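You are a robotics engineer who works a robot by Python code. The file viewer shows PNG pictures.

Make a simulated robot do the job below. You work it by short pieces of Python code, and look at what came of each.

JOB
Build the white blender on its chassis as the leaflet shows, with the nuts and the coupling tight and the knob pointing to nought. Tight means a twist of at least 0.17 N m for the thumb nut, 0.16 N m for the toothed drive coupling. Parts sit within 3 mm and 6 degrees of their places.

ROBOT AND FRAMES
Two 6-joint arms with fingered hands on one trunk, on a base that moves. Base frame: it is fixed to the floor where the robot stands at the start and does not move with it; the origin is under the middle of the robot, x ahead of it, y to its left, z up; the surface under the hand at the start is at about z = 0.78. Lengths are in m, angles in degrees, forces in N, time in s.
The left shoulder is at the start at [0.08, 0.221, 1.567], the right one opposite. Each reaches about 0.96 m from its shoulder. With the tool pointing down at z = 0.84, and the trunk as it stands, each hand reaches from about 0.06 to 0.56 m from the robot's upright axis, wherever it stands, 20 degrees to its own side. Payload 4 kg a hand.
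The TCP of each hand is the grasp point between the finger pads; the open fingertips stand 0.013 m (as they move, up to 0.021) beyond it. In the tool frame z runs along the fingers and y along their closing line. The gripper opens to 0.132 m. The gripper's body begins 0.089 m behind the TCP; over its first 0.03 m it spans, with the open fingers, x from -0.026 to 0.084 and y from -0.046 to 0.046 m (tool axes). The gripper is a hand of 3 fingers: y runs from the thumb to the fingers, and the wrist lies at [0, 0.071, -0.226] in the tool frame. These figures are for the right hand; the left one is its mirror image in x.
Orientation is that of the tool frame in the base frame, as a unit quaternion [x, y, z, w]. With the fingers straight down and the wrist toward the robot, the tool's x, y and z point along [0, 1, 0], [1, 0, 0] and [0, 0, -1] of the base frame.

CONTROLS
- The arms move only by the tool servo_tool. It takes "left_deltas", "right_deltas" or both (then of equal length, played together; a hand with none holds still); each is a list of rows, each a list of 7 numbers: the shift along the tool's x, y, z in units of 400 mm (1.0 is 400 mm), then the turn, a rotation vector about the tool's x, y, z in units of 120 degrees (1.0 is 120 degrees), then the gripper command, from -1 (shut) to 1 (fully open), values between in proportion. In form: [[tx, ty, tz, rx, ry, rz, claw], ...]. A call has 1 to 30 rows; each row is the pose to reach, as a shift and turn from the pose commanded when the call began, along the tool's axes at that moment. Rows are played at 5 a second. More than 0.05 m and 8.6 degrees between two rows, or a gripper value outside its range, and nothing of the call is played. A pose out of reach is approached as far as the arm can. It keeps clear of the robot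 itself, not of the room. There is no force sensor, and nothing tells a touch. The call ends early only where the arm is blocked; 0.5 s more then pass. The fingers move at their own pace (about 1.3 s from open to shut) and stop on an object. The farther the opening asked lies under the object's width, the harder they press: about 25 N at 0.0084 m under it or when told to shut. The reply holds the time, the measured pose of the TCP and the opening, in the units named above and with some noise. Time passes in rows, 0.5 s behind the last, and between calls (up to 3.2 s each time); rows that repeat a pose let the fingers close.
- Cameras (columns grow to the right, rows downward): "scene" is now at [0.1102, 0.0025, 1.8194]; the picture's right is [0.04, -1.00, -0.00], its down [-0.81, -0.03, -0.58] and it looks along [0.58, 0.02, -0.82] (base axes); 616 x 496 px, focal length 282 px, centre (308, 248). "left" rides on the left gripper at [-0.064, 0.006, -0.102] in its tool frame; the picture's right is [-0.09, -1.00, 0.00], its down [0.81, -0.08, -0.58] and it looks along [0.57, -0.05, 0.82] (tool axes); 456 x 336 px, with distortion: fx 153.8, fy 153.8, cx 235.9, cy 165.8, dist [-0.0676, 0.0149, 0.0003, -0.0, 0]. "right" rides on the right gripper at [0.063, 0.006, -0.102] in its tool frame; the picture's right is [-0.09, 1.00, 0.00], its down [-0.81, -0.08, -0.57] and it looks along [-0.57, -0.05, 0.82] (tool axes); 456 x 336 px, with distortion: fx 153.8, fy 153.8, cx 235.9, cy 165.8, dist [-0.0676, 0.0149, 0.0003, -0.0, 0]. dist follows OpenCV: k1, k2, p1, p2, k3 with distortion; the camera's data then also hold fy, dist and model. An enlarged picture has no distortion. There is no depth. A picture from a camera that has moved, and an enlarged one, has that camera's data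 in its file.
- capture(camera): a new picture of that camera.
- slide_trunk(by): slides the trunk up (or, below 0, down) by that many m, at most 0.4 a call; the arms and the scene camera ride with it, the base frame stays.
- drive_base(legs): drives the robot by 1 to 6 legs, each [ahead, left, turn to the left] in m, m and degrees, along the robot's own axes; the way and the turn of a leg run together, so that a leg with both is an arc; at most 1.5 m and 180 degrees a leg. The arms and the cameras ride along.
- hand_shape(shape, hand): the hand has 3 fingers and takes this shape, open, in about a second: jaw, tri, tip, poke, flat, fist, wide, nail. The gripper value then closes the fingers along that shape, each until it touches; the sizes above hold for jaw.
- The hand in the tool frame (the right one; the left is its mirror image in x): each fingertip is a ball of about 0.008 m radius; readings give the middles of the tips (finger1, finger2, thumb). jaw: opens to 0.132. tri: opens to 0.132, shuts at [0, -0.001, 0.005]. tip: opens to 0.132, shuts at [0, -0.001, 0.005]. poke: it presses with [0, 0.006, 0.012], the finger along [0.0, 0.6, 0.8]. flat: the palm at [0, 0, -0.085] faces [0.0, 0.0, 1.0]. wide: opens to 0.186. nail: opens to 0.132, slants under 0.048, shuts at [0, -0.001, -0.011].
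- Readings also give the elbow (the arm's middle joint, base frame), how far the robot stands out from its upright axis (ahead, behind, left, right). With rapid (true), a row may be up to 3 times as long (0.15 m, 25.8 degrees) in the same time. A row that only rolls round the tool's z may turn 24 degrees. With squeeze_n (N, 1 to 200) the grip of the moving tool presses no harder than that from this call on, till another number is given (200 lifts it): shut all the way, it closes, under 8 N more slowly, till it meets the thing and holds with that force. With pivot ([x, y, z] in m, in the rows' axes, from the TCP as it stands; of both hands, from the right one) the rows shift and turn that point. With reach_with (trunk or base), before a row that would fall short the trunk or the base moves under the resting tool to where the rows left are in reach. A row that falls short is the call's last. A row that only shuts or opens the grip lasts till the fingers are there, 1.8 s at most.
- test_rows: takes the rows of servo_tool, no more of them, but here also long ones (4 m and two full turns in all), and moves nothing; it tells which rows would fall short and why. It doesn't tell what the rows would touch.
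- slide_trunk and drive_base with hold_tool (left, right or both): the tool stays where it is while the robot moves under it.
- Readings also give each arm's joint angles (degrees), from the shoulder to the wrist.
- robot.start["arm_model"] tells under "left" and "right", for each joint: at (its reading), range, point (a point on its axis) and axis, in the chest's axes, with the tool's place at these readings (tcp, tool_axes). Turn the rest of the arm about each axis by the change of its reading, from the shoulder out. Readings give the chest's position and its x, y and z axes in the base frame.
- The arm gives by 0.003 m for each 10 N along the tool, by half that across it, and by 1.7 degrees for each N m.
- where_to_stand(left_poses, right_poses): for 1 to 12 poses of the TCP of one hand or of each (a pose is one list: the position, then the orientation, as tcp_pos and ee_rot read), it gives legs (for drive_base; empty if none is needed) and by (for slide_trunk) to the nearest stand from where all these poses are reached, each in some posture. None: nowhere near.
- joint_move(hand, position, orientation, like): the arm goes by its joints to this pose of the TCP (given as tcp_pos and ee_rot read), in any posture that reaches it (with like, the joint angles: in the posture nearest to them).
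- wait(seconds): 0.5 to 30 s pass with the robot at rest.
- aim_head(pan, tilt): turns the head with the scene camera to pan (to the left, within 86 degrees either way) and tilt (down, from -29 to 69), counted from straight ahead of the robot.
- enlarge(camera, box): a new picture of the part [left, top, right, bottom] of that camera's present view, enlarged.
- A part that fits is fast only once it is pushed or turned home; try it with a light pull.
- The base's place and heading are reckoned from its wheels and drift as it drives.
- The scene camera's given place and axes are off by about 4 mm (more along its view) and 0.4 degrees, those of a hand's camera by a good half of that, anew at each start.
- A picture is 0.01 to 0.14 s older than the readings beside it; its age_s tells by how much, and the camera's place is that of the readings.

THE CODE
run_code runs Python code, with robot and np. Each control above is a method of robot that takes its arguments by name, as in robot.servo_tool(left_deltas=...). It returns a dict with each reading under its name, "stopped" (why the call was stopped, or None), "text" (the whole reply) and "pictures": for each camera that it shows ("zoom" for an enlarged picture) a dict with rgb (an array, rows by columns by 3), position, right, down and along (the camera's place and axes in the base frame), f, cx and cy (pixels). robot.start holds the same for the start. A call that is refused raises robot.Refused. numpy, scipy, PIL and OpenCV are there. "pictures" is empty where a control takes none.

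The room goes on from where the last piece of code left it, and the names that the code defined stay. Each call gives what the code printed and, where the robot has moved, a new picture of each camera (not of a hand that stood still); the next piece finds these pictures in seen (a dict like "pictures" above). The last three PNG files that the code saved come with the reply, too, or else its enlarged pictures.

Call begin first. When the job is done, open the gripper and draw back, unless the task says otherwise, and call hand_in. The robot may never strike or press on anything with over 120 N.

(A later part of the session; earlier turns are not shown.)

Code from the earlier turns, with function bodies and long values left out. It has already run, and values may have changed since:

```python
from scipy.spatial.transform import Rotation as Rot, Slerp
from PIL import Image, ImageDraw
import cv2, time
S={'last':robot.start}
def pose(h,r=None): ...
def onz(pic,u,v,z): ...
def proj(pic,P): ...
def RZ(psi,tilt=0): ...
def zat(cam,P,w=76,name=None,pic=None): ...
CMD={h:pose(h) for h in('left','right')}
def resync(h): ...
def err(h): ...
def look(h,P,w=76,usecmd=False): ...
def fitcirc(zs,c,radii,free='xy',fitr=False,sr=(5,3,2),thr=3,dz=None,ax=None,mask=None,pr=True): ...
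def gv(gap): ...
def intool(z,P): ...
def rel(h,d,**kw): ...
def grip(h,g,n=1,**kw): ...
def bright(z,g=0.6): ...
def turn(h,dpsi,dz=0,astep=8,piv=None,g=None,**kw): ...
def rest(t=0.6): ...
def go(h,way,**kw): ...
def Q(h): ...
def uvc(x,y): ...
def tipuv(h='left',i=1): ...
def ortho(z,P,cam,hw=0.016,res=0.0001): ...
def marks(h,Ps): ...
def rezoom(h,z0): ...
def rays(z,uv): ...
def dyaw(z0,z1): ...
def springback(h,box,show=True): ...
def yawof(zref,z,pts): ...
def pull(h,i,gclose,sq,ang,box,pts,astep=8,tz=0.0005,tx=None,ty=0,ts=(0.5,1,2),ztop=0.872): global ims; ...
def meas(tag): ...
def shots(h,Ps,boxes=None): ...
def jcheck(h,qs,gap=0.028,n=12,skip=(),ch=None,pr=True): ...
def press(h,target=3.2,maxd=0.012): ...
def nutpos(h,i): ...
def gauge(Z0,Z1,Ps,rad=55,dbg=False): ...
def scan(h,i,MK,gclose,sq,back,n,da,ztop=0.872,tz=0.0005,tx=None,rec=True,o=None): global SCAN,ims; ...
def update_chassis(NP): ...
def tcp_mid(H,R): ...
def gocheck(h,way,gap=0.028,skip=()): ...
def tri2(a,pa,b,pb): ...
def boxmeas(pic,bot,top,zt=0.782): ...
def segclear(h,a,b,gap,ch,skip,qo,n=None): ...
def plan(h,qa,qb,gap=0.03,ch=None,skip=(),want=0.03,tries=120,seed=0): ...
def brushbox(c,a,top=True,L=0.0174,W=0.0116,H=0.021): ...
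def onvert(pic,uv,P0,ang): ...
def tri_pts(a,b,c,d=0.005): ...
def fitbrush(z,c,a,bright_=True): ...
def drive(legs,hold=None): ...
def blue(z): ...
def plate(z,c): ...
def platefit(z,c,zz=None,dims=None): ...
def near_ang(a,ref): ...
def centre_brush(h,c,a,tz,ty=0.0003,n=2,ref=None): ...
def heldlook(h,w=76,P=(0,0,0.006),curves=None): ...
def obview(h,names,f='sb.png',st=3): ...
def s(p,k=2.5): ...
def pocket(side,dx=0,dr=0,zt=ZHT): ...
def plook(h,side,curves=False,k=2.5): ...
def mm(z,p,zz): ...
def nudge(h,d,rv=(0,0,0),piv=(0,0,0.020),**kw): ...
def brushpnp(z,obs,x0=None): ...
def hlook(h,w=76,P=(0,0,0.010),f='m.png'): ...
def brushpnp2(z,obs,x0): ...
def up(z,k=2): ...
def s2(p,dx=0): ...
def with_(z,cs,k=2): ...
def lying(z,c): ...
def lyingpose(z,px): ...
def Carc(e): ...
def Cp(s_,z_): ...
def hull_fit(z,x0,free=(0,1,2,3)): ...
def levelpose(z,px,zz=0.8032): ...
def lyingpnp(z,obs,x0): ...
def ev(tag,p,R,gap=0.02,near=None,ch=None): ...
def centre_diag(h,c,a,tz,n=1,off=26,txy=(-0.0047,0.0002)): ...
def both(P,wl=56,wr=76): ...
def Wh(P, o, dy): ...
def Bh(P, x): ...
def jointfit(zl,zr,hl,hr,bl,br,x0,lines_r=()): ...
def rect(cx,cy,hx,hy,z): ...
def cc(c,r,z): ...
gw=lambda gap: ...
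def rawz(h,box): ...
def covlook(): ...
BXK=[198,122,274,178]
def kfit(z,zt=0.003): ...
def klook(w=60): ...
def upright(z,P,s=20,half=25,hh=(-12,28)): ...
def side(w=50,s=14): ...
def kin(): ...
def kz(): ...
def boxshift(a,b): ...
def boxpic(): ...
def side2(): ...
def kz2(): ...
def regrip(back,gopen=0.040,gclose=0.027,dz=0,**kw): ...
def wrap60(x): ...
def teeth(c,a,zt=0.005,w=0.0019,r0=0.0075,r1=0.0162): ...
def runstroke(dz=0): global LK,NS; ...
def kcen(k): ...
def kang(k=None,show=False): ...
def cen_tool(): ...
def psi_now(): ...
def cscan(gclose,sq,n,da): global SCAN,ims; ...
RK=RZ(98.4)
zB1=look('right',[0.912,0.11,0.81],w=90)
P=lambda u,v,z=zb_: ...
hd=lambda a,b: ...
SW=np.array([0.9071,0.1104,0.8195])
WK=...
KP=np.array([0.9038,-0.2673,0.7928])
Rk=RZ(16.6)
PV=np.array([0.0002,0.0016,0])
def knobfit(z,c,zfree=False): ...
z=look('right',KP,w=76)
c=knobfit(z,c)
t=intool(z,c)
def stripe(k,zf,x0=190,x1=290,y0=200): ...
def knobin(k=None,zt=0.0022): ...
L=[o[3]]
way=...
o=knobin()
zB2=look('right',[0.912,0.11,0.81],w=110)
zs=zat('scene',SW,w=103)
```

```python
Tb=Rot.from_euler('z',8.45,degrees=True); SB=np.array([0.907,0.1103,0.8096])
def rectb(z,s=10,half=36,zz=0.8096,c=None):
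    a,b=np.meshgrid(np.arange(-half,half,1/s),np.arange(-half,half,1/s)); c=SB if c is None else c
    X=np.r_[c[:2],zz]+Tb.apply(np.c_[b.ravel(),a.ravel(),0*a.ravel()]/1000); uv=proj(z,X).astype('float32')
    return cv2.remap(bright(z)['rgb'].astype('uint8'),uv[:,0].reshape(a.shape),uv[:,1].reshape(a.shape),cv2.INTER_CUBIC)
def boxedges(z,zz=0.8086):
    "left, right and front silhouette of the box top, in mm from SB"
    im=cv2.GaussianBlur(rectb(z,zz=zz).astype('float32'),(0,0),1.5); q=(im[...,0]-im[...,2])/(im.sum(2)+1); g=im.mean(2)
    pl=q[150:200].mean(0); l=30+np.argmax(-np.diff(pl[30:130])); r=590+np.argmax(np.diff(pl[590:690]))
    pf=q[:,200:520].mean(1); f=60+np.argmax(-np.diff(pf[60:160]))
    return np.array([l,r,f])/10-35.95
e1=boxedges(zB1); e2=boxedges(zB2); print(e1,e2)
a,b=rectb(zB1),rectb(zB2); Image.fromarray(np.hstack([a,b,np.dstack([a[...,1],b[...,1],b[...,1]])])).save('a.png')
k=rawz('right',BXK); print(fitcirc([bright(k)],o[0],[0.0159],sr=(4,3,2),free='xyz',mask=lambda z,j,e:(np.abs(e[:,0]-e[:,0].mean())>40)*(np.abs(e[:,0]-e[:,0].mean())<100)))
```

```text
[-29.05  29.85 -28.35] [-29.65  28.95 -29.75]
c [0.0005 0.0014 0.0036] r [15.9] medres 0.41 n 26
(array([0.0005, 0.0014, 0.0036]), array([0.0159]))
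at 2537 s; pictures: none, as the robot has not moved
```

View /workdir/runs/start0/a.png

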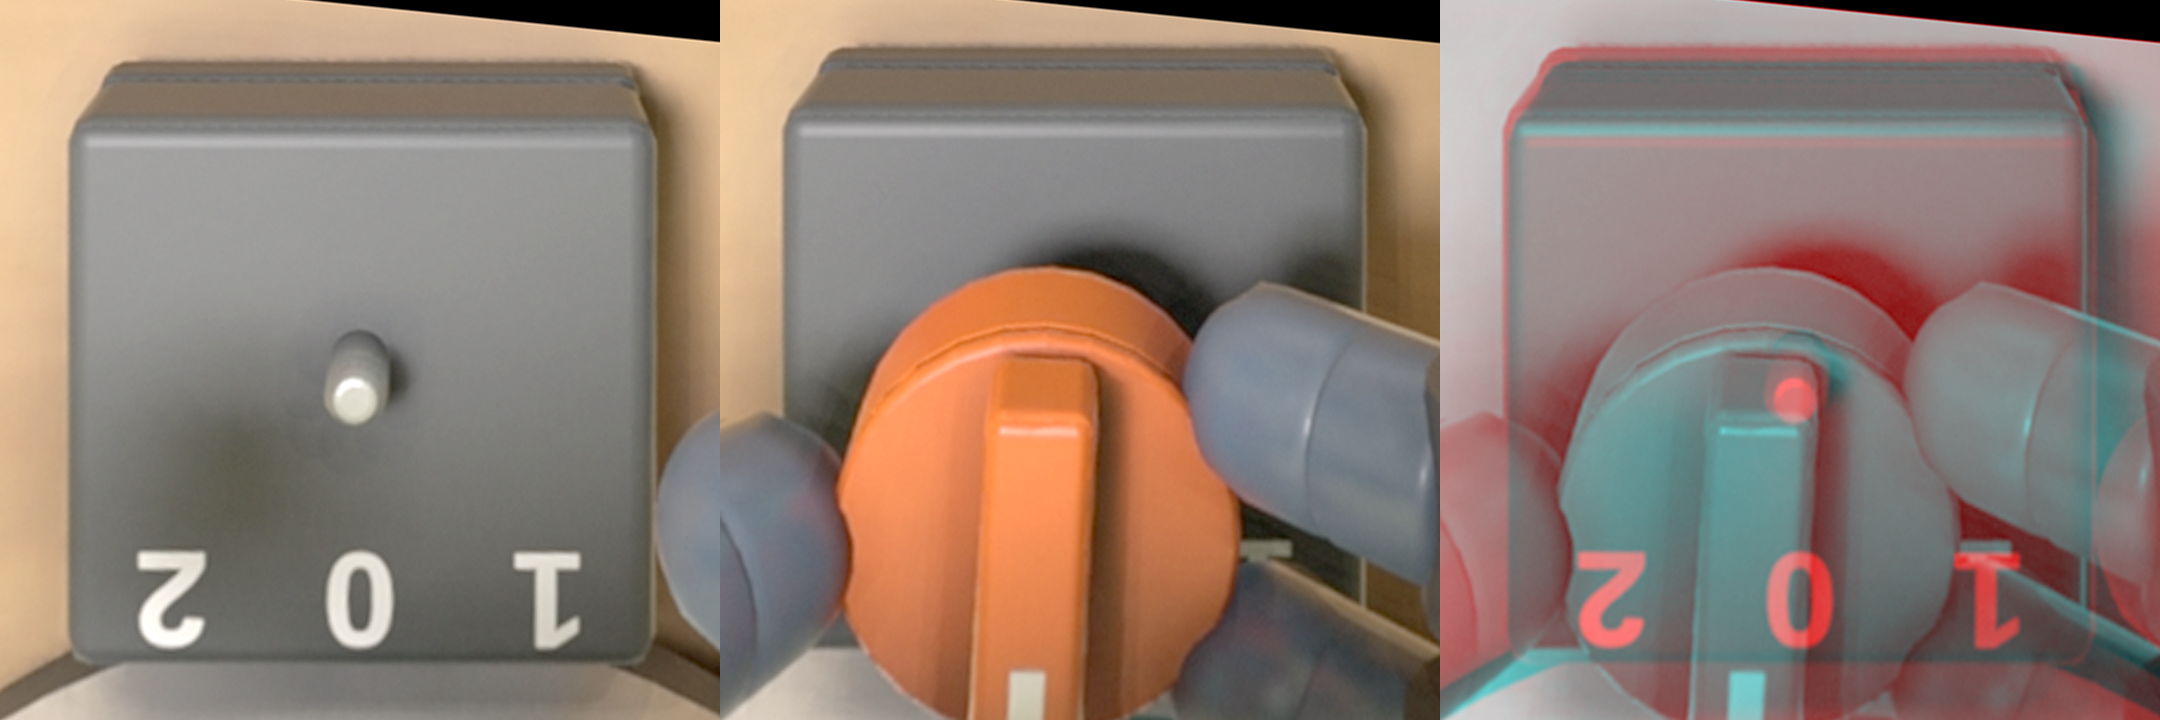

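```python
def boxedges(z,zz=0.8096):
    im=cv2.GaussianBlur(rectb(z,zz=zz).astype('float32'),(0,0),1.5); q=(im[...,0]-im[...,2])/(im.sum(2)+1); g=im.mean(2)
    pl=q[160:220].mean(0); l=20+np.argmax(-np.diff(pl[20:130])); r=590+np.argmax(np.diff(pl[590:700]))
    pf=g[:,130:300].mean(1); f=95+np.argmax(pf[95:175])
    return np.array([l,r,f])/10-35.95
e1=boxedges(zB1); print(e1)
def shaft_tool():
    z=look('right',[0.905,0.11,0.81],w=120); e=boxedges(z); w=(e[1]-e[0])/(e1[1]-e1[0])
    P_=SB+Tb.apply([(e[2]-e1[2]*w)/1000,((e[0]+e[1])/2-(e1[0]+e1[1])/2)/1000,0]); o_=z['position']; P_=o_+(P_-o_)*(1+0.6*(1/w-1))
    t=intool(z,P_+[0,0,0.0099]); print('edges',e,'scale %.4f'%w,'shaft tip in tool',(t*1000).round(2),P_); return t,z
KC=np.array([0.0005,0.0016,0.0149])
turn('right',2.5,piv=np.array([0.0005,0.0016,0])); rest(0.5)
t,z=shaft_tool(); rel('right',CMD['right'][1].apply(t-KC-[0,0,0.004]),step=0.003)
t,z=shaft_tool(); o=knobin(zt=0.0036)
Image.fromarray(np.hstack([rectb(z),cv2.resize(o[3],(980,720))])).save('a.png')
```

```text
[-28.85  29.75 -21.75]
edges [-29.25  29.15 -21.75] scale 0.9966 shaft tip in tool [ 0.24  2.91 25.32] [0.9071 0.1098 0.8093]
err [ 0.6  0.8 -0.4] [ 0.01  0.12 -0.32] gap 0.0269
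edges [-28.85  29.55 -21.25] scale 0.9966 shaft tip in tool [ 0.77  0.02 18.94] [0.9076 0.1103 0.8093]
knob in tool [0.37 1.37 3.6 ] stripe [-3.1   1.62 -6.7 ] [-13.59   1.1   -6.7 ] angle -2.8
at 2539 s; pictures: scene, right, a.png
```

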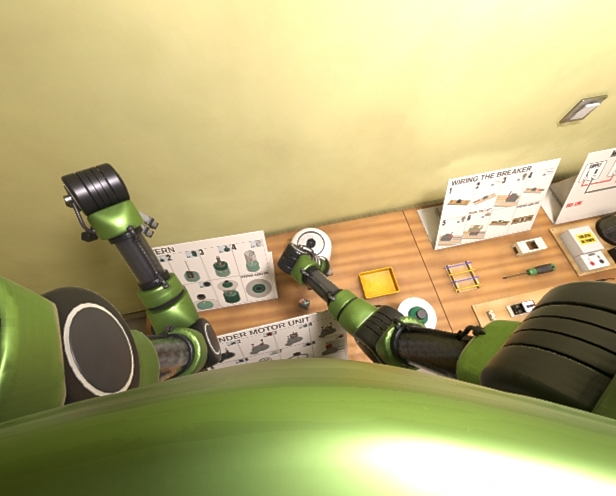

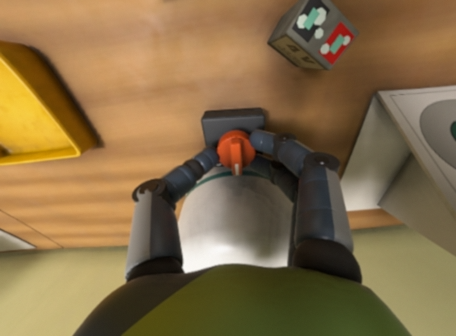

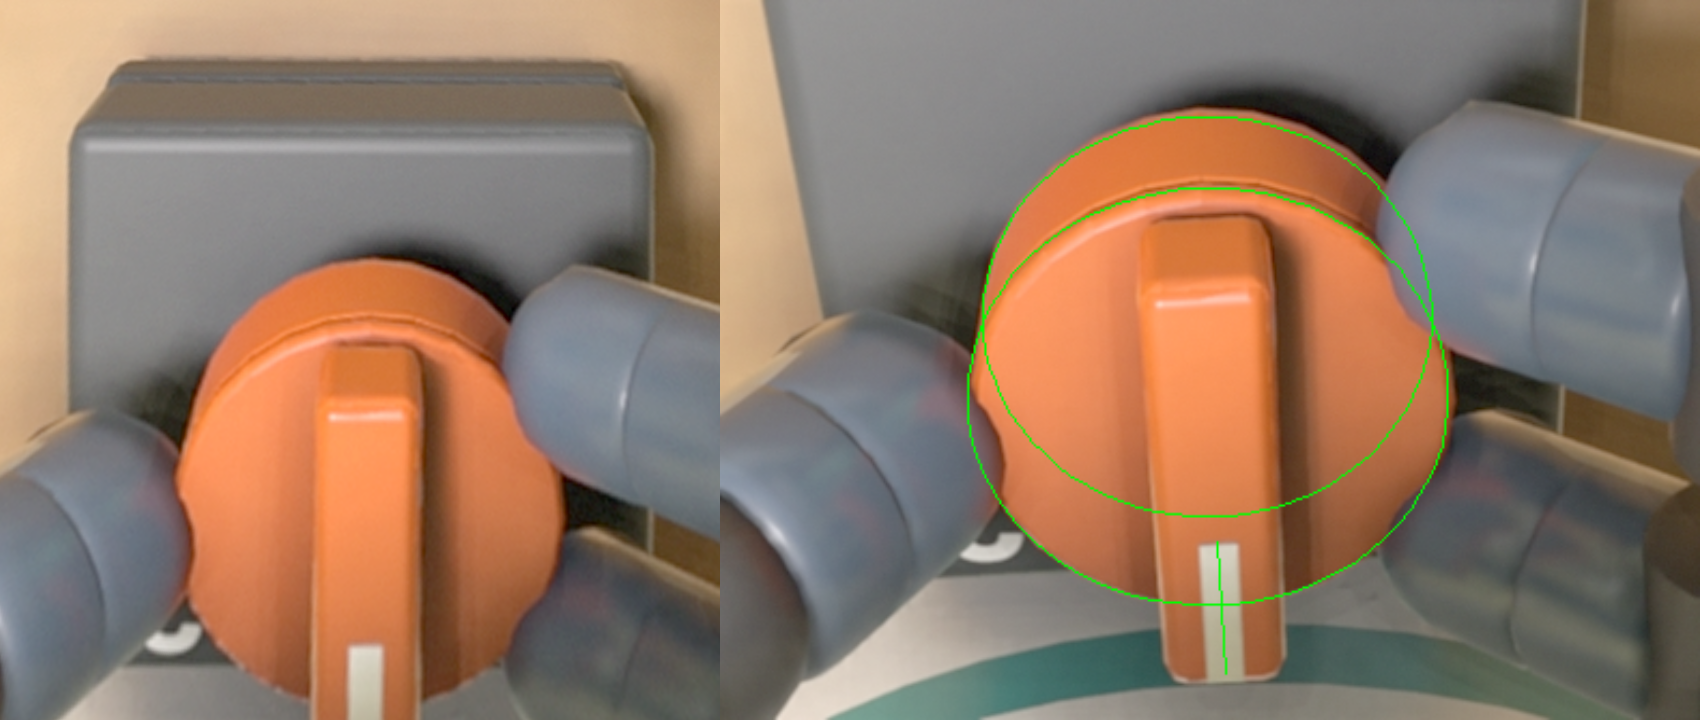

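```python
KC=np.array([0.0006,0.0018,0.0149])
rel('right',CMD['right'][1].apply((t-KC)*[0.8,0.8,0]+[0,0,0.002]),step=0.002,free=False); t,z=shaft_tool()
d=(t-KC)[:2]
if np.linalg.norm(d)>0.0006:
    rel('right',CMD['right'][1].apply(np.r_[d*0.7,0.0005]),step=0.002,free=False); t,z=shaft_tool()
L=[]
for k in range(3):
    rel('right',[0,0,-0.002],step=0.001,free=False); t,z=shaft_tool(); o=knobin(zt=0.0036); L.append(o[3]); print(pose('right')[0],S['last']['right_fingertips'])
Image.fromarray(np.hstack(L)).save('a.png')
```

```text
err [ 0.2  0.6 -1.1] [ 0.01  0.09 -0.25] gap 0.0269
edges [-29.25  28.95 -21.75] scale 0.9932 shaft tip in tool [ 0.44  1.22 17.15] [0.9072 0.1097 0.809 ]
err [ 0.5  1.9 -1.4] [ 0.01  0.09 -0.25] gap 0.0269
edges [-27.95  29.85 -21.75] scale 0.9863 shaft tip in tool [ 1.5   1.66 16.14] [0.9072 0.1108 0.8085]
err [-0.1  1.4 -0.5] [ 0.01  0.09 -0.25] gap 0.0252
edges [-28.15  30.05 -21.75] scale 0.9932 shaft tip in tool [ 0.96  1.62 15.18] [0.907  0.1108 0.8091]
knob in tool [0.72 0.73 3.6 ] stripe [-2.32  0.44 -6.7 ] [-13.09  -0.24  -6.7 ] angle -3.6
[0.9082 0.1092 0.8335] [[0.0118, 0.0216, 0.005], [-0.0122, 0.019, 0.0043], [0.0, -0.0204, 0.0041]]
err [-1.5  0.6 -0.6] [ 0.02 -0.02 -0.25] gap 0.0265
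edges [-29.05  29.15 -22.65] scale 0.9932 shaft tip in tool [ 0.6   1.7  12.56] [0.9063 0.1098 0.8091]
knob in tool [1.01 1.   3.6 ] stripe [-2.03  0.78 -6.7 ] [-12.93  -0.02  -6.7 ] angle -4.2
[0.9068 0.1084 0.8314] [[0.0118, 0.0216, 0.005], [-0.0122, 0.019, 0.0043], [-0.0005, -0.0211, 0.0042]]
err [ 0.4  0.6 -0.1] [ 0.01  0.09 -0.25] gap 0.0249
edges [-28.75  29.65 -21.85] scale 0.9966 shaft tip in tool [ 0.86  2.04 11.34] [0.907  0.1103 0.8093]
knob in tool [1.31 1.43 3.6 ] stripe [-1.75  1.18 -6.7 ] [-12.43   0.36  -6.7 ] angle -4.4
[0.9087 0.1084 0.8299] [[0.0114, 0.0223, 0.0052], [-0.0123, 0.0203, 0.0044], [0.0003, -0.0208, 0.0041]]
at 2546 s; pictures: scene, right, a.png
```

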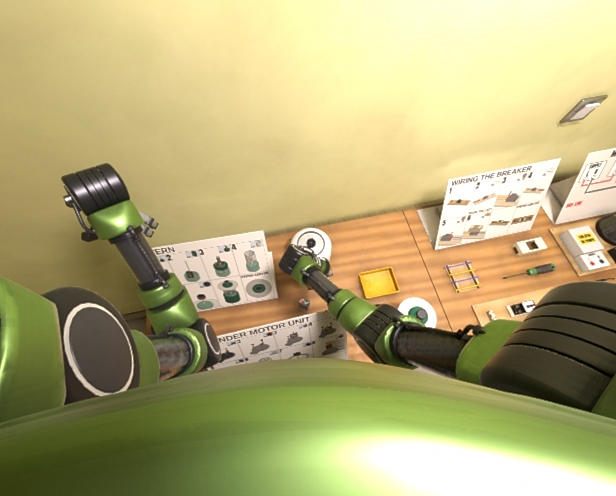

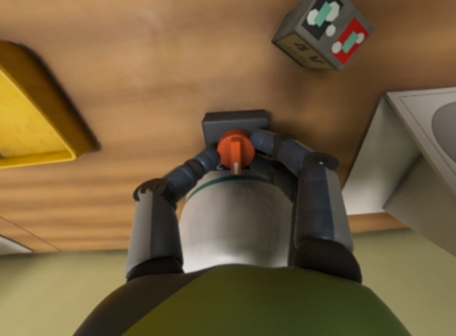

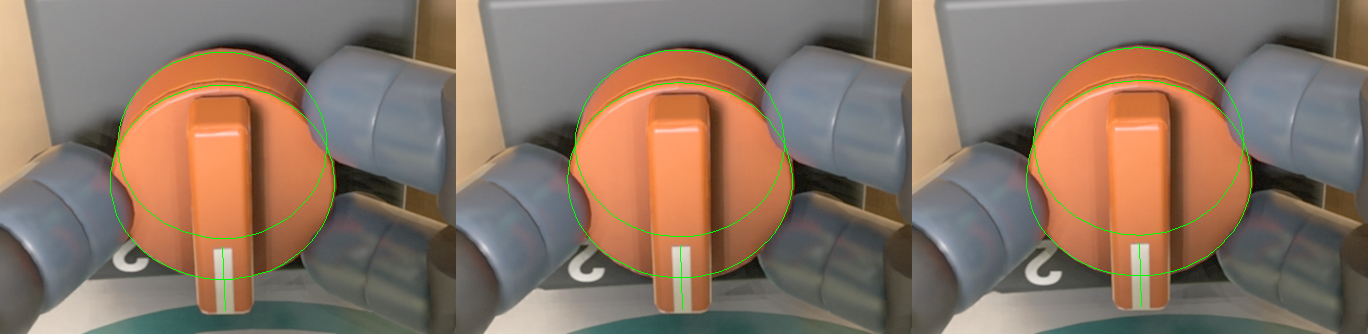

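```python
def knobworld(o):
    R=pose('right')[1]; a=np.radians(o[1]); v=R.apply([-np.cos(a),np.sin(a),0]); return np.degrees(np.arctan2(v[1],v[0]))
turn('right',2.0,piv=np.array([0.001,0.0016,0])); L=[]
for k in range(3):
    rel('right',[0,0,-0.002],step=0.001,free=False); t,z=shaft_tool(); o=knobin(zt=0.0036); L.append(o[3]); print(pose('right')[0],'heading %.1f'%knobworld(o),S['last']['right_fingertips'])
    if err('right')[0][2]>2.5: break
Image.fromarray(np.hstack(L)).save('a.png'); Image.fromarray(rectb(z)).save('b.png')
```

```text
err [ 0.7  2.1 -0.1] [ 0.02 -0.02 -0.07] gap 0.0237
edges [-28.55  29.55 -21.75] scale 0.9915 shaft tip in tool [1.23 1.38 8.59] [0.9071 0.1104 0.8089]
knob in tool [1.46 0.38 3.6 ] stripe [-1.84  0.49 -6.7 ] [-12.01  -0.22  -6.7 ] angle -4.0
[0.9091 0.1099 0.8279] heading 8.7 [[0.0118, 0.0216, 0.0046], [-0.0127, 0.0195, 0.0048], [0.0004, -0.0206, 0.0038]]
err [-0.6  0.9  0.4] [ 0.02 -0.02 -0.07] gap 0.0227
edges [-28.35  29.85 -21.65] scale 0.9932 shaft tip in tool [0.9  1.29 7.35] [0.9072 0.1106 0.8091]
knob in tool [1.36 0.92 3.6 ] stripe [-1.69  0.66 -6.7 ] [-12.19  -0.21  -6.7 ] angle -4.7
[0.9078 0.1087 0.8264] heading 8.0 [[0.0124, 0.0213, 0.0059], [-0.0118, 0.0194, 0.0043], [0.0004, -0.0206, 0.0038]]
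err [-0.5  1.9  1.8] [ 0.02 -0.02 -0.07] gap 0.0223
edges [-28.45  29.95 -21.75] scale 0.9966 shaft tip in tool [0.87 1.52 5.96] [0.907  0.1106 0.8093]
knob in tool [0.55 0.97 3.6 ] stripe [-2.69  0.83 -6.7 ] [-13.3    0.07  -6.7 ] angle -4.1
[0.9079 0.1097 0.8258] heading 8.6 [[0.0124, 0.0213, 0.0059], [-0.0118, 0.0194, 0.0043], [0.0004, -0.0206, 0.0038]]
at 2551 s; pictures: scene, right, a.png, b.png
```

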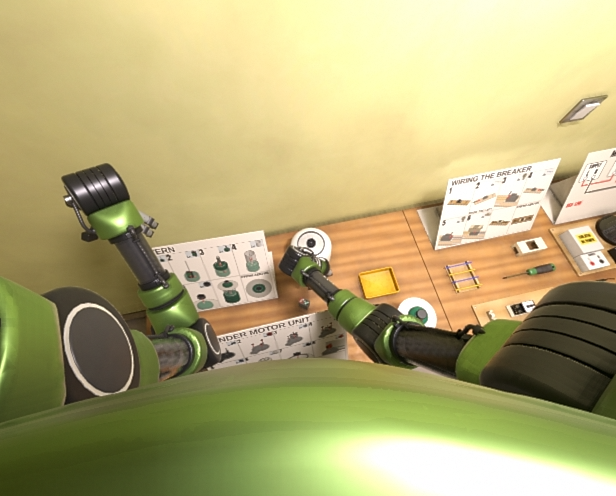

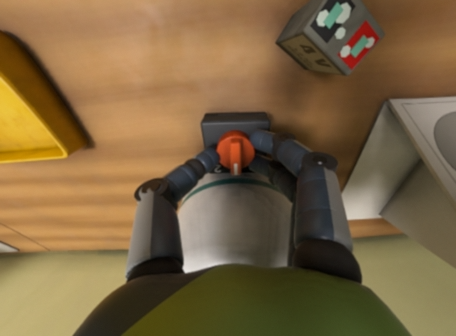

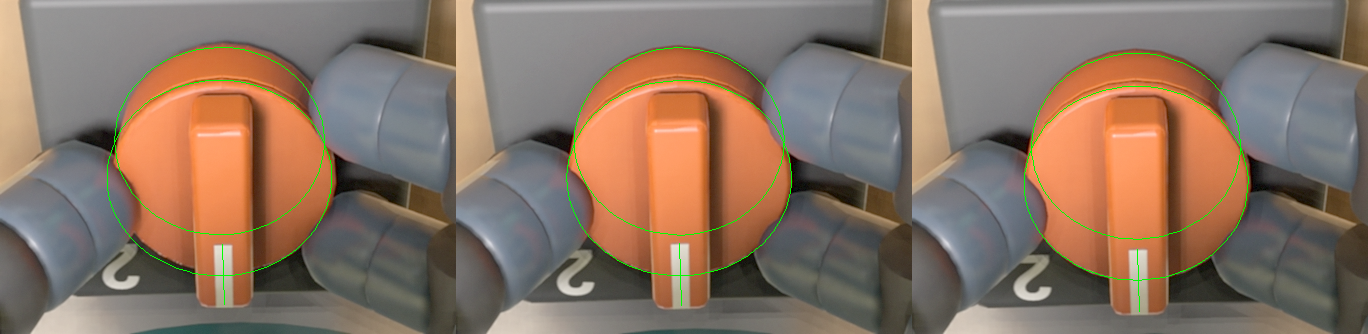

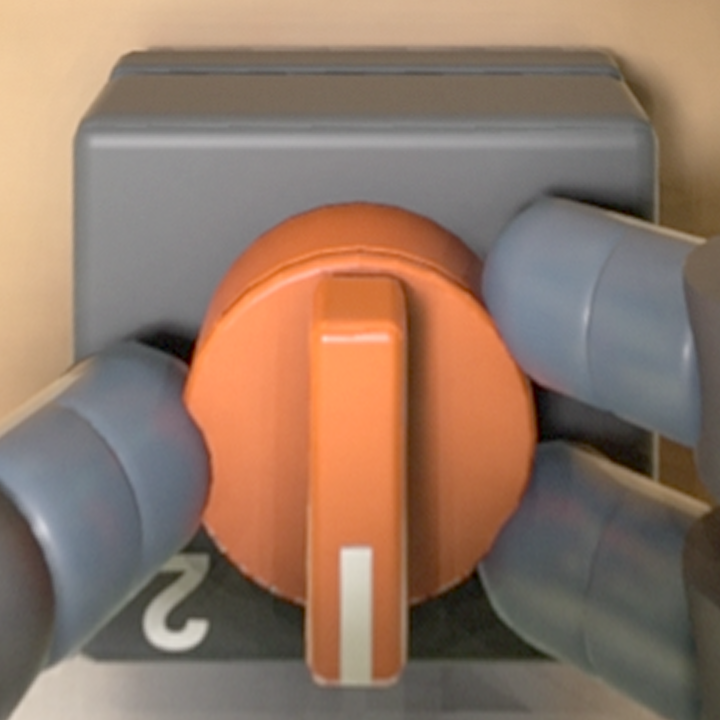

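```python
rel('right',[0,0,0.001],step=0.002,free=False)
grip('right',gv(0.033),2); grip('right',gv(0.040),2)
rel('right',[0,0,0.028],step=0.005)
def knobcheck():
    z=look('right',[0.905,0.11,0.81],w=120); e=boxedges(z); w=(e[1]-e[0])/(e1[1]-e1[0])
    c=SB+Tb.apply([(e[2]-e1[2])/1000,((e[0]+e[1])/2-(e1[0]+e1[1])/2)/1000,0]); zk=look('right',c+[0.003,0,0.012],w=70); zk2=dict(zk)
    zk['position']=z['position']
    im=rectb(z,c=c); g=cv2.GaussianBlur(im.astype('float32'),(0,0),1); q=(g[...,0]-g[...,2])/(g.sum(2)+1); y=150+np.argmax(np.diff(q[150:260,345:375].mean(1)))
    print('edges',e,'near bottom edge %.2f mm'%(y/10-35.95)); cv2.circle(im,(360,360),159,(0,255,0),1); cv2.line(im,(360,0),(360,719),(0,255,0),1)
    return im,z
imA,zA=knobcheck(); Image.fromarray(imA).save('a.png')
grip('right',gv(0.012),3); print(pose('right')[0])
```

```text
err [-0.7  1.8  1.2] [ 0.02 -0.02 -0.07] gap 0.0223
gap 0.0321 [[0.012, 0.0258, 0.0069], [-0.0117, 0.0247, 0.0056], [0.0004, -0.0261, 0.004]] 
gap 0.039 [[0.0116, 0.0286, 0.0049], [-0.0119, 0.0275, 0.0052], [0.0006, -0.0294, 0.0049]] 
err [ 0.1  1.  -0. ] [ 0.02 -0.02 -0.07] gap 0.039
edges [-29.45  28.95 -22.25] near bottom edge -15.85 mm
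gap 0.0115 [[0.0116, 0.0136, 0.0054], [-0.0122, 0.0138, 0.0045], [-0.0004, -0.0155, 0.0042]] 
[0.9086 0.1088 0.853 ]
at 2558 s; pictures: scene, right, a.png
```

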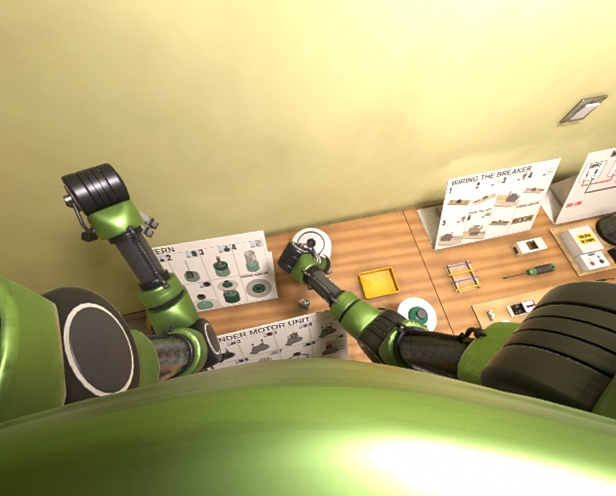

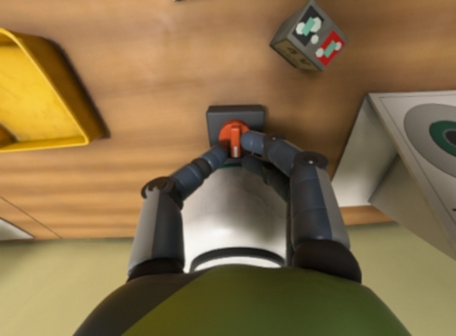

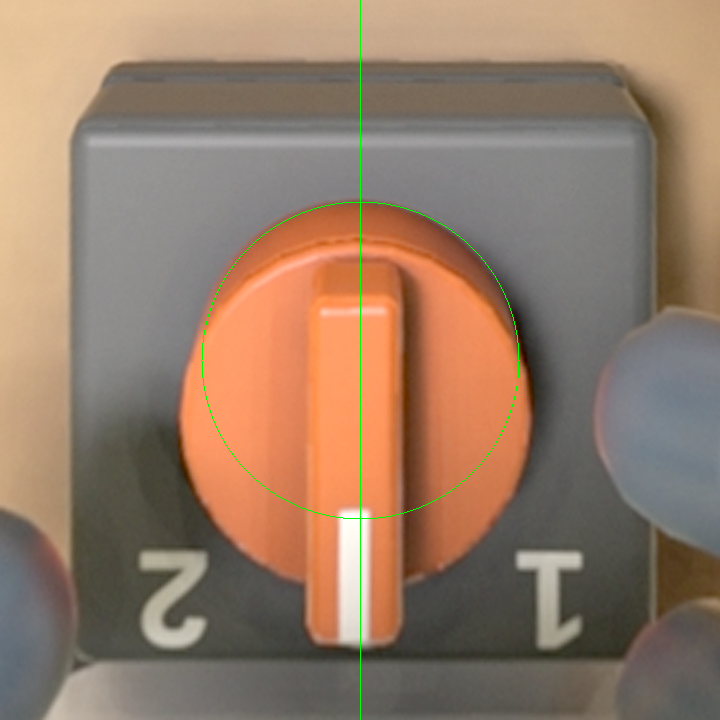

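```python
rest(0.5); p,R=pose('right'); T=p+R.apply(np.array(S['last']['right_fingertips'])); d=SW-T[2]; d[2]=0; print(d)
rel('right',d+[0,0,-0.004],step=0.005)
p,R=pose('right'); T=p+R.apply(np.array(S['last']['right_fingertips'])); print(T)
d=SW-T[2]; d[2]=-0.001; rel('right',d*[0.6,0.6,1],step=0.002,free=False)
press('right',target=3.8,maxd=0.011)
z=look('right',SW+[0,0,0.008],w=90); Image.fromarray(up(z)).save('a.png')
```

```text
[-0.0052  0.0166  0.    ]
err [ 1.2  1.1 -0.7] [ 0.02 -0.02 -0.05] gap 0.0117
[[0.8901 0.1365 0.8429]
 [0.9133 0.142  0.8438]
 [0.9082 0.1108 0.8441]]
err [-0.9  0.2  0.9] [ 0.01 -0.01 -0.04] gap 0.0117
[0.9028 0.1247 0.8464] [-1.   0.3 -0.3] [[0.0116, 0.0136, 0.0054], [-0.0122, 0.0138, 0.0045], [-0.0004, -0.0155, 0.0042]]
[0.9028 0.1247 0.8449] [0.3 1.2 3. ] [[0.0116, 0.0136, 0.0054], [-0.0122, 0.0138, 0.0045], [0.0004, -0.0143, 0.0041]]
[0.9028 0.1247 0.8434] [-0.9  0.8  3.3] [[0.0116, 0.0136, 0.0054], [-0.0122, 0.0138, 0.0045], [0.0002, -0.0149, 0.0026]]
[0.9028 0.1247 0.8419] [-0.8  0.5  5.3] [[0.0116, 0.0136, 0.0054], [-0.0122, 0.0138, 0.0045], [-0.0006, -0.0139, 0.004]]
[[0.8877 0.1359 0.8418]
 [0.9108 0.1413 0.8426]
 [0.9056 0.1118 0.8433]]
at 2566 s; pictures: scene, right, a.png
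```

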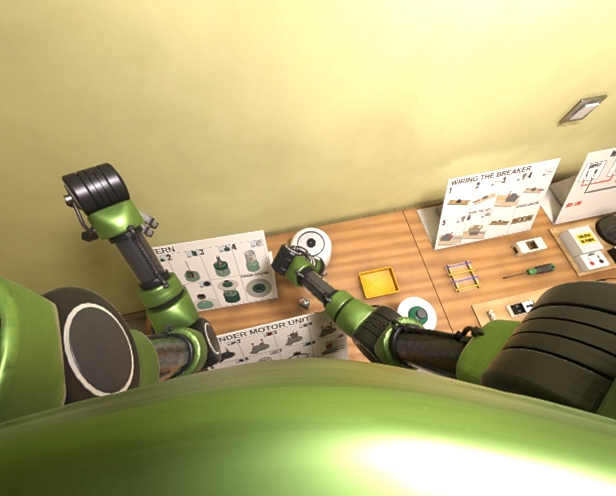

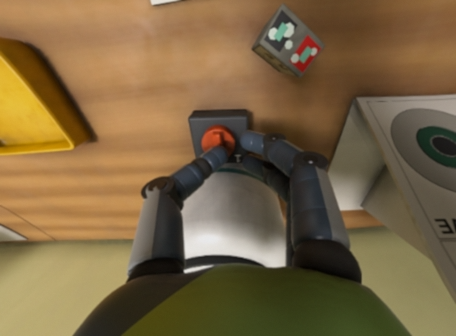

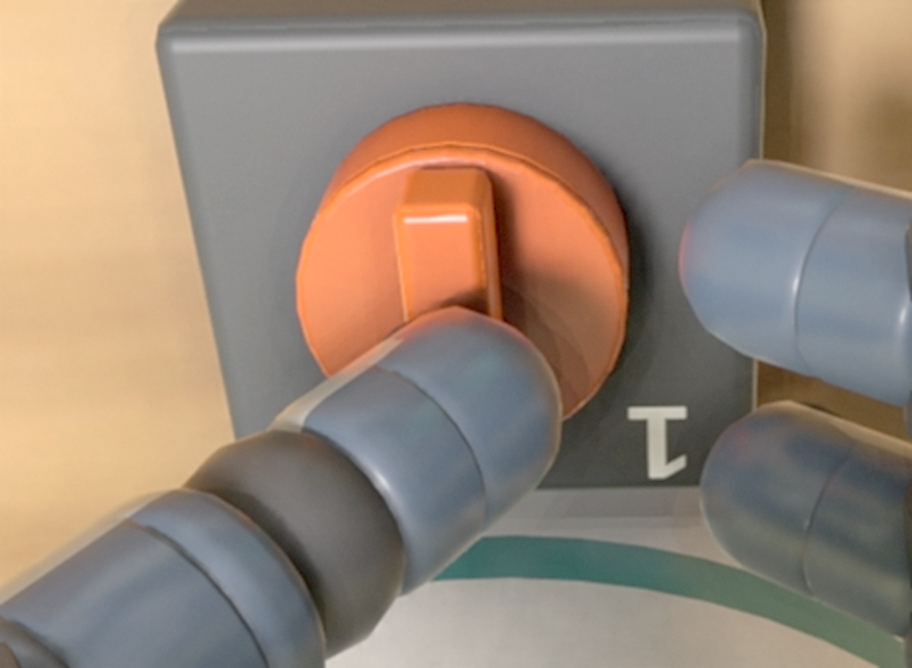

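```python
rel('right',[0,0,0.012],step=0.004,free=False); resync('right')
go('right',[(np.array([0.9075,0.1088,0.855]),RK)],g=gv(0.041),step=0.01)
imB,zB=knobcheck(); Image.fromarray(np.hstack([imA,imB])).save('a.png')
for tag,p_,R_ in [('a',[0.90,0.02,0.83],RZ(170)),('b',[0.90,0.0,0.82],RZ(60)),('c',[0.90,0.0,0.82],RZ(98)),('d',[0.91,0.0,0.815],RZ(150))]:
    ev(tag,p_,R_,0.05)
```

```text
err [-0.6  0.   0.1] [-0.1  -0.03 -0.04] gap 0.0109
check ((0.019, 'cover', 'hand2'), 0.0, 1, array([-41.,   8.,   0.,  66., -33., -97., -55.]))
err [-0.2  1.1  0.9] [-0.14  0.33  0.2 ] gap 0.0405
edges [-29.05  29.55 -21.95] near bottom edge -15.65 mm
a [ -26.  -11.    0.   81.  -34.  -41. -124.] 0.0 {'leafB': (-2, 'fore'), 'cover': (41, 'hand6')}
b [ -23.    7.    0.   60.  -23. -100.  -34.] 0.0 {'leafB': (28, 'fore'), 'tray': (26, 'hand3'), 'cover': (25, 'hand8')}
c [-27.   0.   0.  68. -37. -85. -62.] 0.0 {'leafB': (11, 'fore'), 'tray': (19, 'hand3'), 'cover': (41, 'hand8')}
d [ -25.   -7.    0.   75.  -43.  -51. -102.] 0.0 {'leafB': (-3, 'fore'), 'tray': (24, 'hand3')}
at 2570 s; pictures: scene, right, a.png
```

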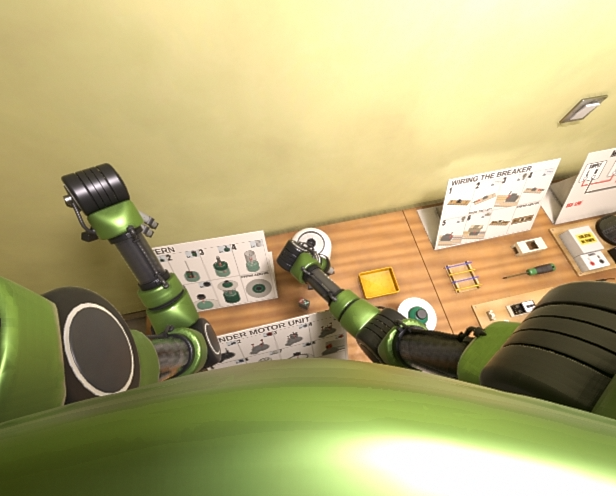

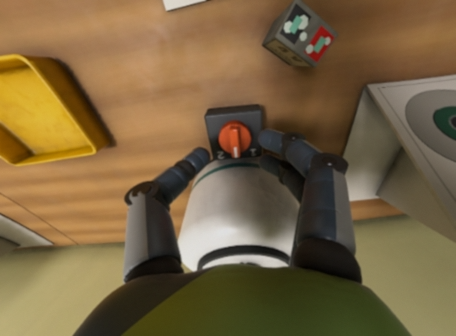

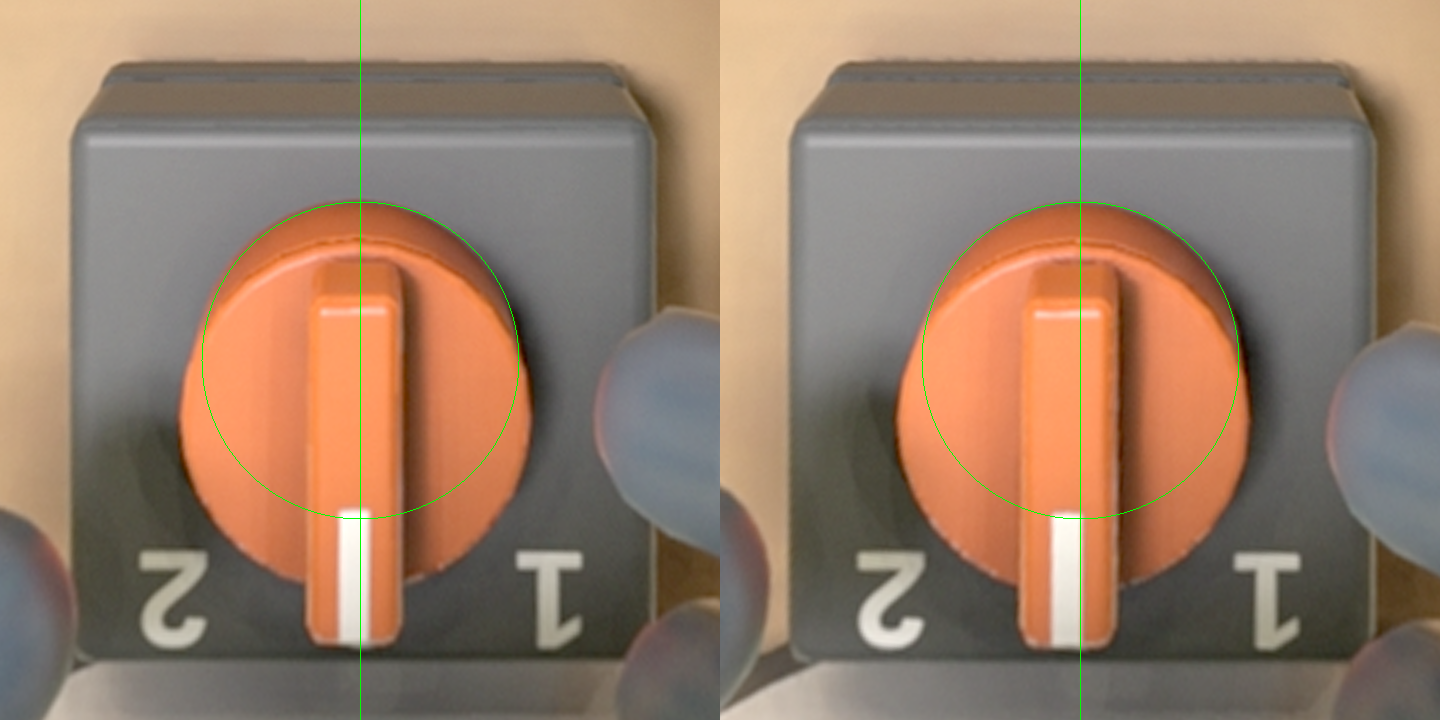

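```python
KC=np.array([0.0004,0.0016,0.0])
t,z=shaft_tool(); rel('right',CMD['right'][1].apply(t-KC-[0,0,0.012]),step=0.005)
t,z=shaft_tool(); rel('right',CMD['right'][1].apply((t-KC-[0,0,0.006])*[0.7,0.7,1]),step=0.002)
t,z=shaft_tool()
grip('right',gv(0.033),2,squeeze_n=4); grip('right',gv(0.026),4,squeeze_n=4); rest(0.5)
I1,_=knobcheck(); o=knobin(zt=0.003); print(pose('right')[0],knobworld(o))
rel('right',[0,0,0.003],step=0.001,free=False)
I2,_=knobcheck(); o2=knobin(zt=0.003); print(pose('right')[0],knobworld(o2),S['last']['right_fingertips'])
Image.fromarray(np.hstack([I1,I2])).save('a.png'); Image.fromarray(np.hstack([o[3],o2[3]])).save('b.png')
```

```text
edges [-29.05  29.55 -21.95] scale 1.0000 shaft tip in tool [-0.35  0.44 35.8 ] [0.9068 0.1101 0.8096]
err [1.2 0.  0.2] [-0.06  0.05  0.1 ] gap 0.0405
edges [-28.95  29.45 -21.85] scale 0.9966 shaft tip in tool [ 2.03  1.88 12.45] [0.907  0.1101 0.8093]
err [ 2.3 -0.3  1. ] [-0.04  0.04  0.07] gap 0.0405
edges [-29.25  29.25 -21.45] scale 0.9983 shaft tip in tool [1.13 2.34 5.9 ] [0.9074 0.1099 0.8095]
gap 0.0325 [[0.0119, 0.0254, 0.0056], [-0.0116, 0.0249, 0.0059], [-0.0004, -0.0253, 0.004]] 
gap 0.0274 [[0.0124, 0.0214, 0.0046], [-0.0114, 0.0211, 0.0053], [0.0003, -0.0205, 0.0032]] 
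edges [-29.25  29.35 -21.55] near bottom edge -15.45 mm
knob in tool [0.77 2.55 3.  ] stripe [-2.46  2.62 -7.3 ] [-12.9    2.53  -7.3 ] angle -0.5
[0.9095 0.1077 0.8267] 8.120152901554485
err [ 0.5 -1.6 -1. ] [-0.04  0.14  0.05] gap 0.0282
edges [-29.75  28.65 -21.75] near bottom edge -15.55 mm
knob in tool [1.74 3.16 3.  ] stripe [-1.19  2.84 -7.3 ] [-11.5    2.81  -7.3 ] angle -0.2
[0.9085 0.1066 0.8275] 8.417622086618888 [[0.0117, 0.0229, 0.005], [-0.0114, 0.0211, 0.0053], [0.0001, -0.0214, 0.0027]]
at 2578 s; pictures: scene, right, a.png, b.png
```

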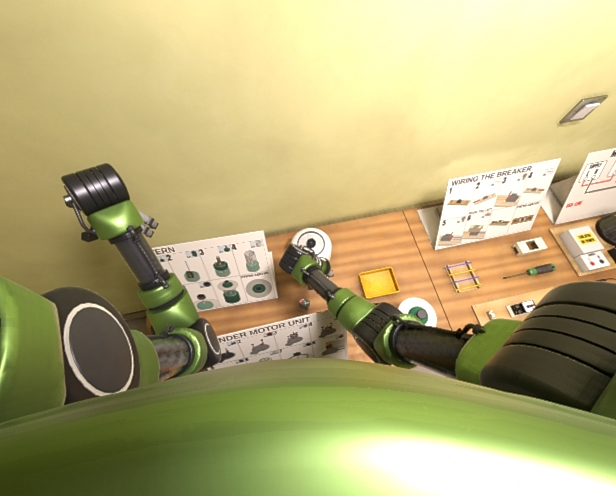

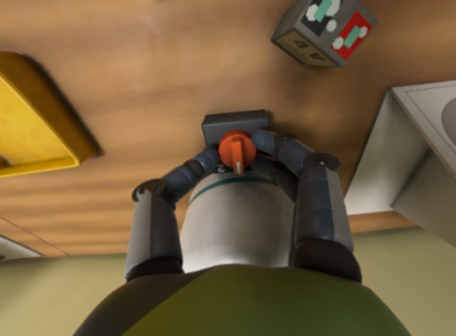

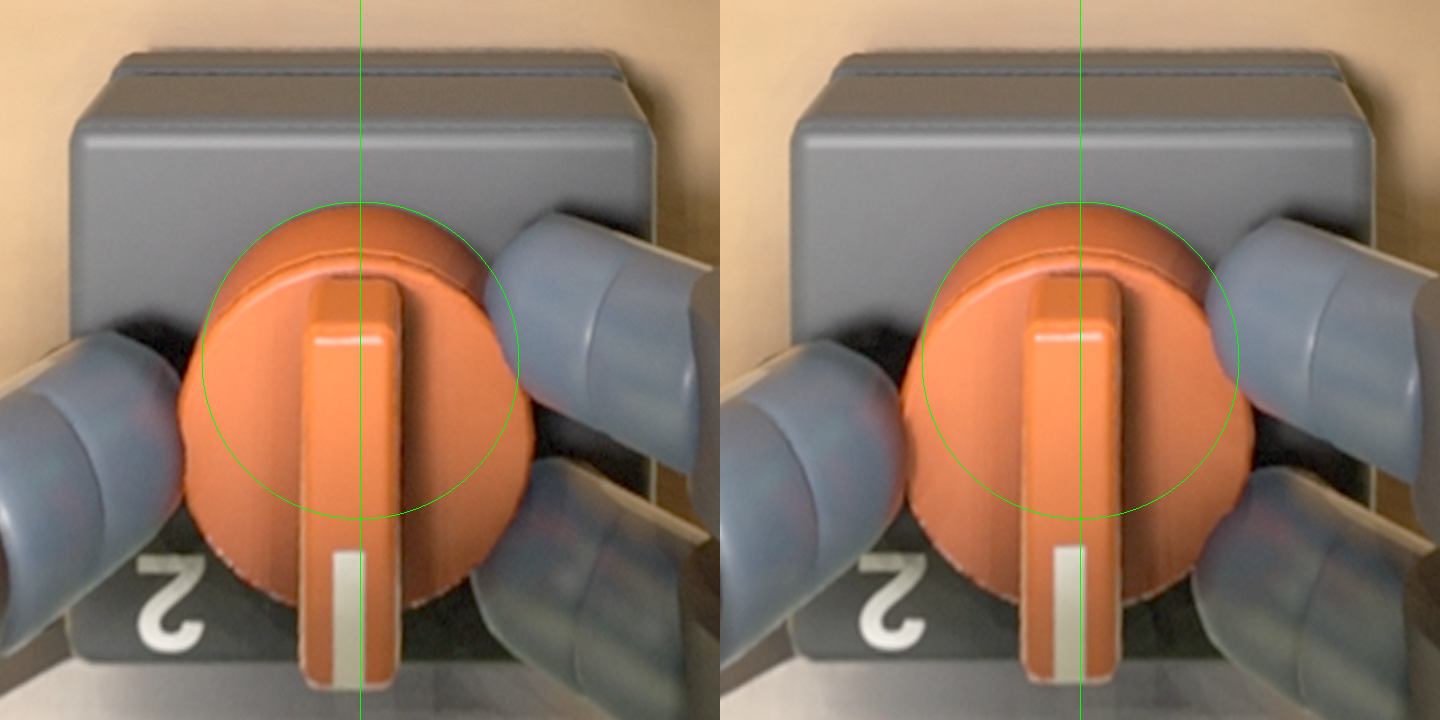

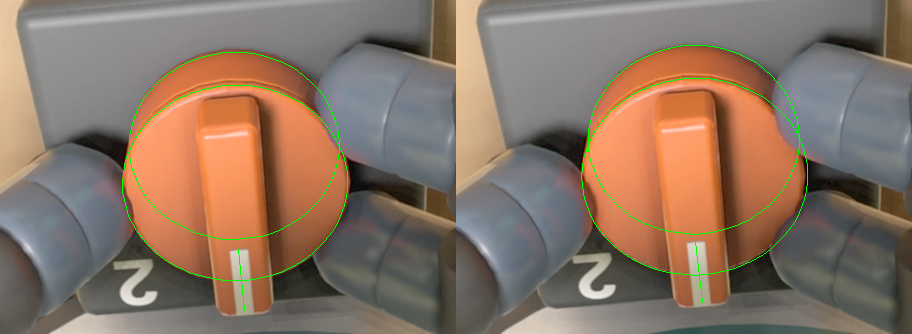

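```python
grip('right',gv(0.034),2); grip('right',gv(0.042),2,squeeze_n=25); rest(0.5); resync('right')
rel('right',[-0.002,0,0.03],step=0.006)
imC,zC=knobcheck(); o=knobin.__globals__['stripe']; 
zk=look('right',SW+[0.003,0,0.012],w=60)
rgb=cv2.GaussianBlur(zk['rgb'].astype('float32'),(0,0),0.8); org=(rgb[...,2]/(rgb[...,0]+1))<0.4
Image.fromarray(np.hstack([imC,cv2.resize(up(zk),(980,720))])).save('a.png')
way=[(np.array([0.900,0.10,0.875]),RK),(np.array([0.905,0.02,0.875]),RK),(np.array([0.94,-0.08,0.86]),RZ(60)),(np.array([0.95,-0.10,0.855]),RZ(0))]
go('right',way,step=0.025)
go('right',[(np.array([0.96,-0.10,0.86]),RZ(-80)),(np.array([1.0,-0.10,0.86]),RZ(-130))],step=0.025,g=gv(0.09))
z1=look('right',SW+[0,0,0.003],w=50); z2=look('right',[0.99,0.125,0.85],w=190)
Image.fromarray(np.hstack([up(z1),up(z2)])).save('b.png')
zs=zat('scene',[0.97,0.12,0.85],w=103); Image.fromarray(up(zs)).save('m.png')
```

```text
gap 0.0327 [[0.0121, 0.025, 0.005], [-0.012, 0.024, 0.0051], [0.0, -0.025, 0.0038]] 
gap 0.0409 [[0.0122, 0.0294, 0.0053], [-0.0115, 0.0292, 0.0041], [0.0006, -0.0301, 0.0036]] 
err [-1.7  0.6  0.3] [0. 0. 0.] gap 0.0409
edges [-28.75  29.75 -22.15] near bottom edge -15.75 mm
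check ((0.025, 'cover', 'hand5'), 0.0, 6, array([   2.,   13.,    0.,   59.,   -1., -112.,   -2.]))
err [-0.8  1.7 -1.7] [ 0.16 -0.16  0.16] gap 0.0409
check ((0.035, 'tray', 'hand0'), 0.0, 6, array([ 10.,   2.,   0.,  74.,  40., -61., 104.]))
err [0.6 0.1 1. ] [ 0.28 -0.23 -0.13] gap 0.0901
at 2594 s; pictures: scene, right, a.png, b.png, m.png
```

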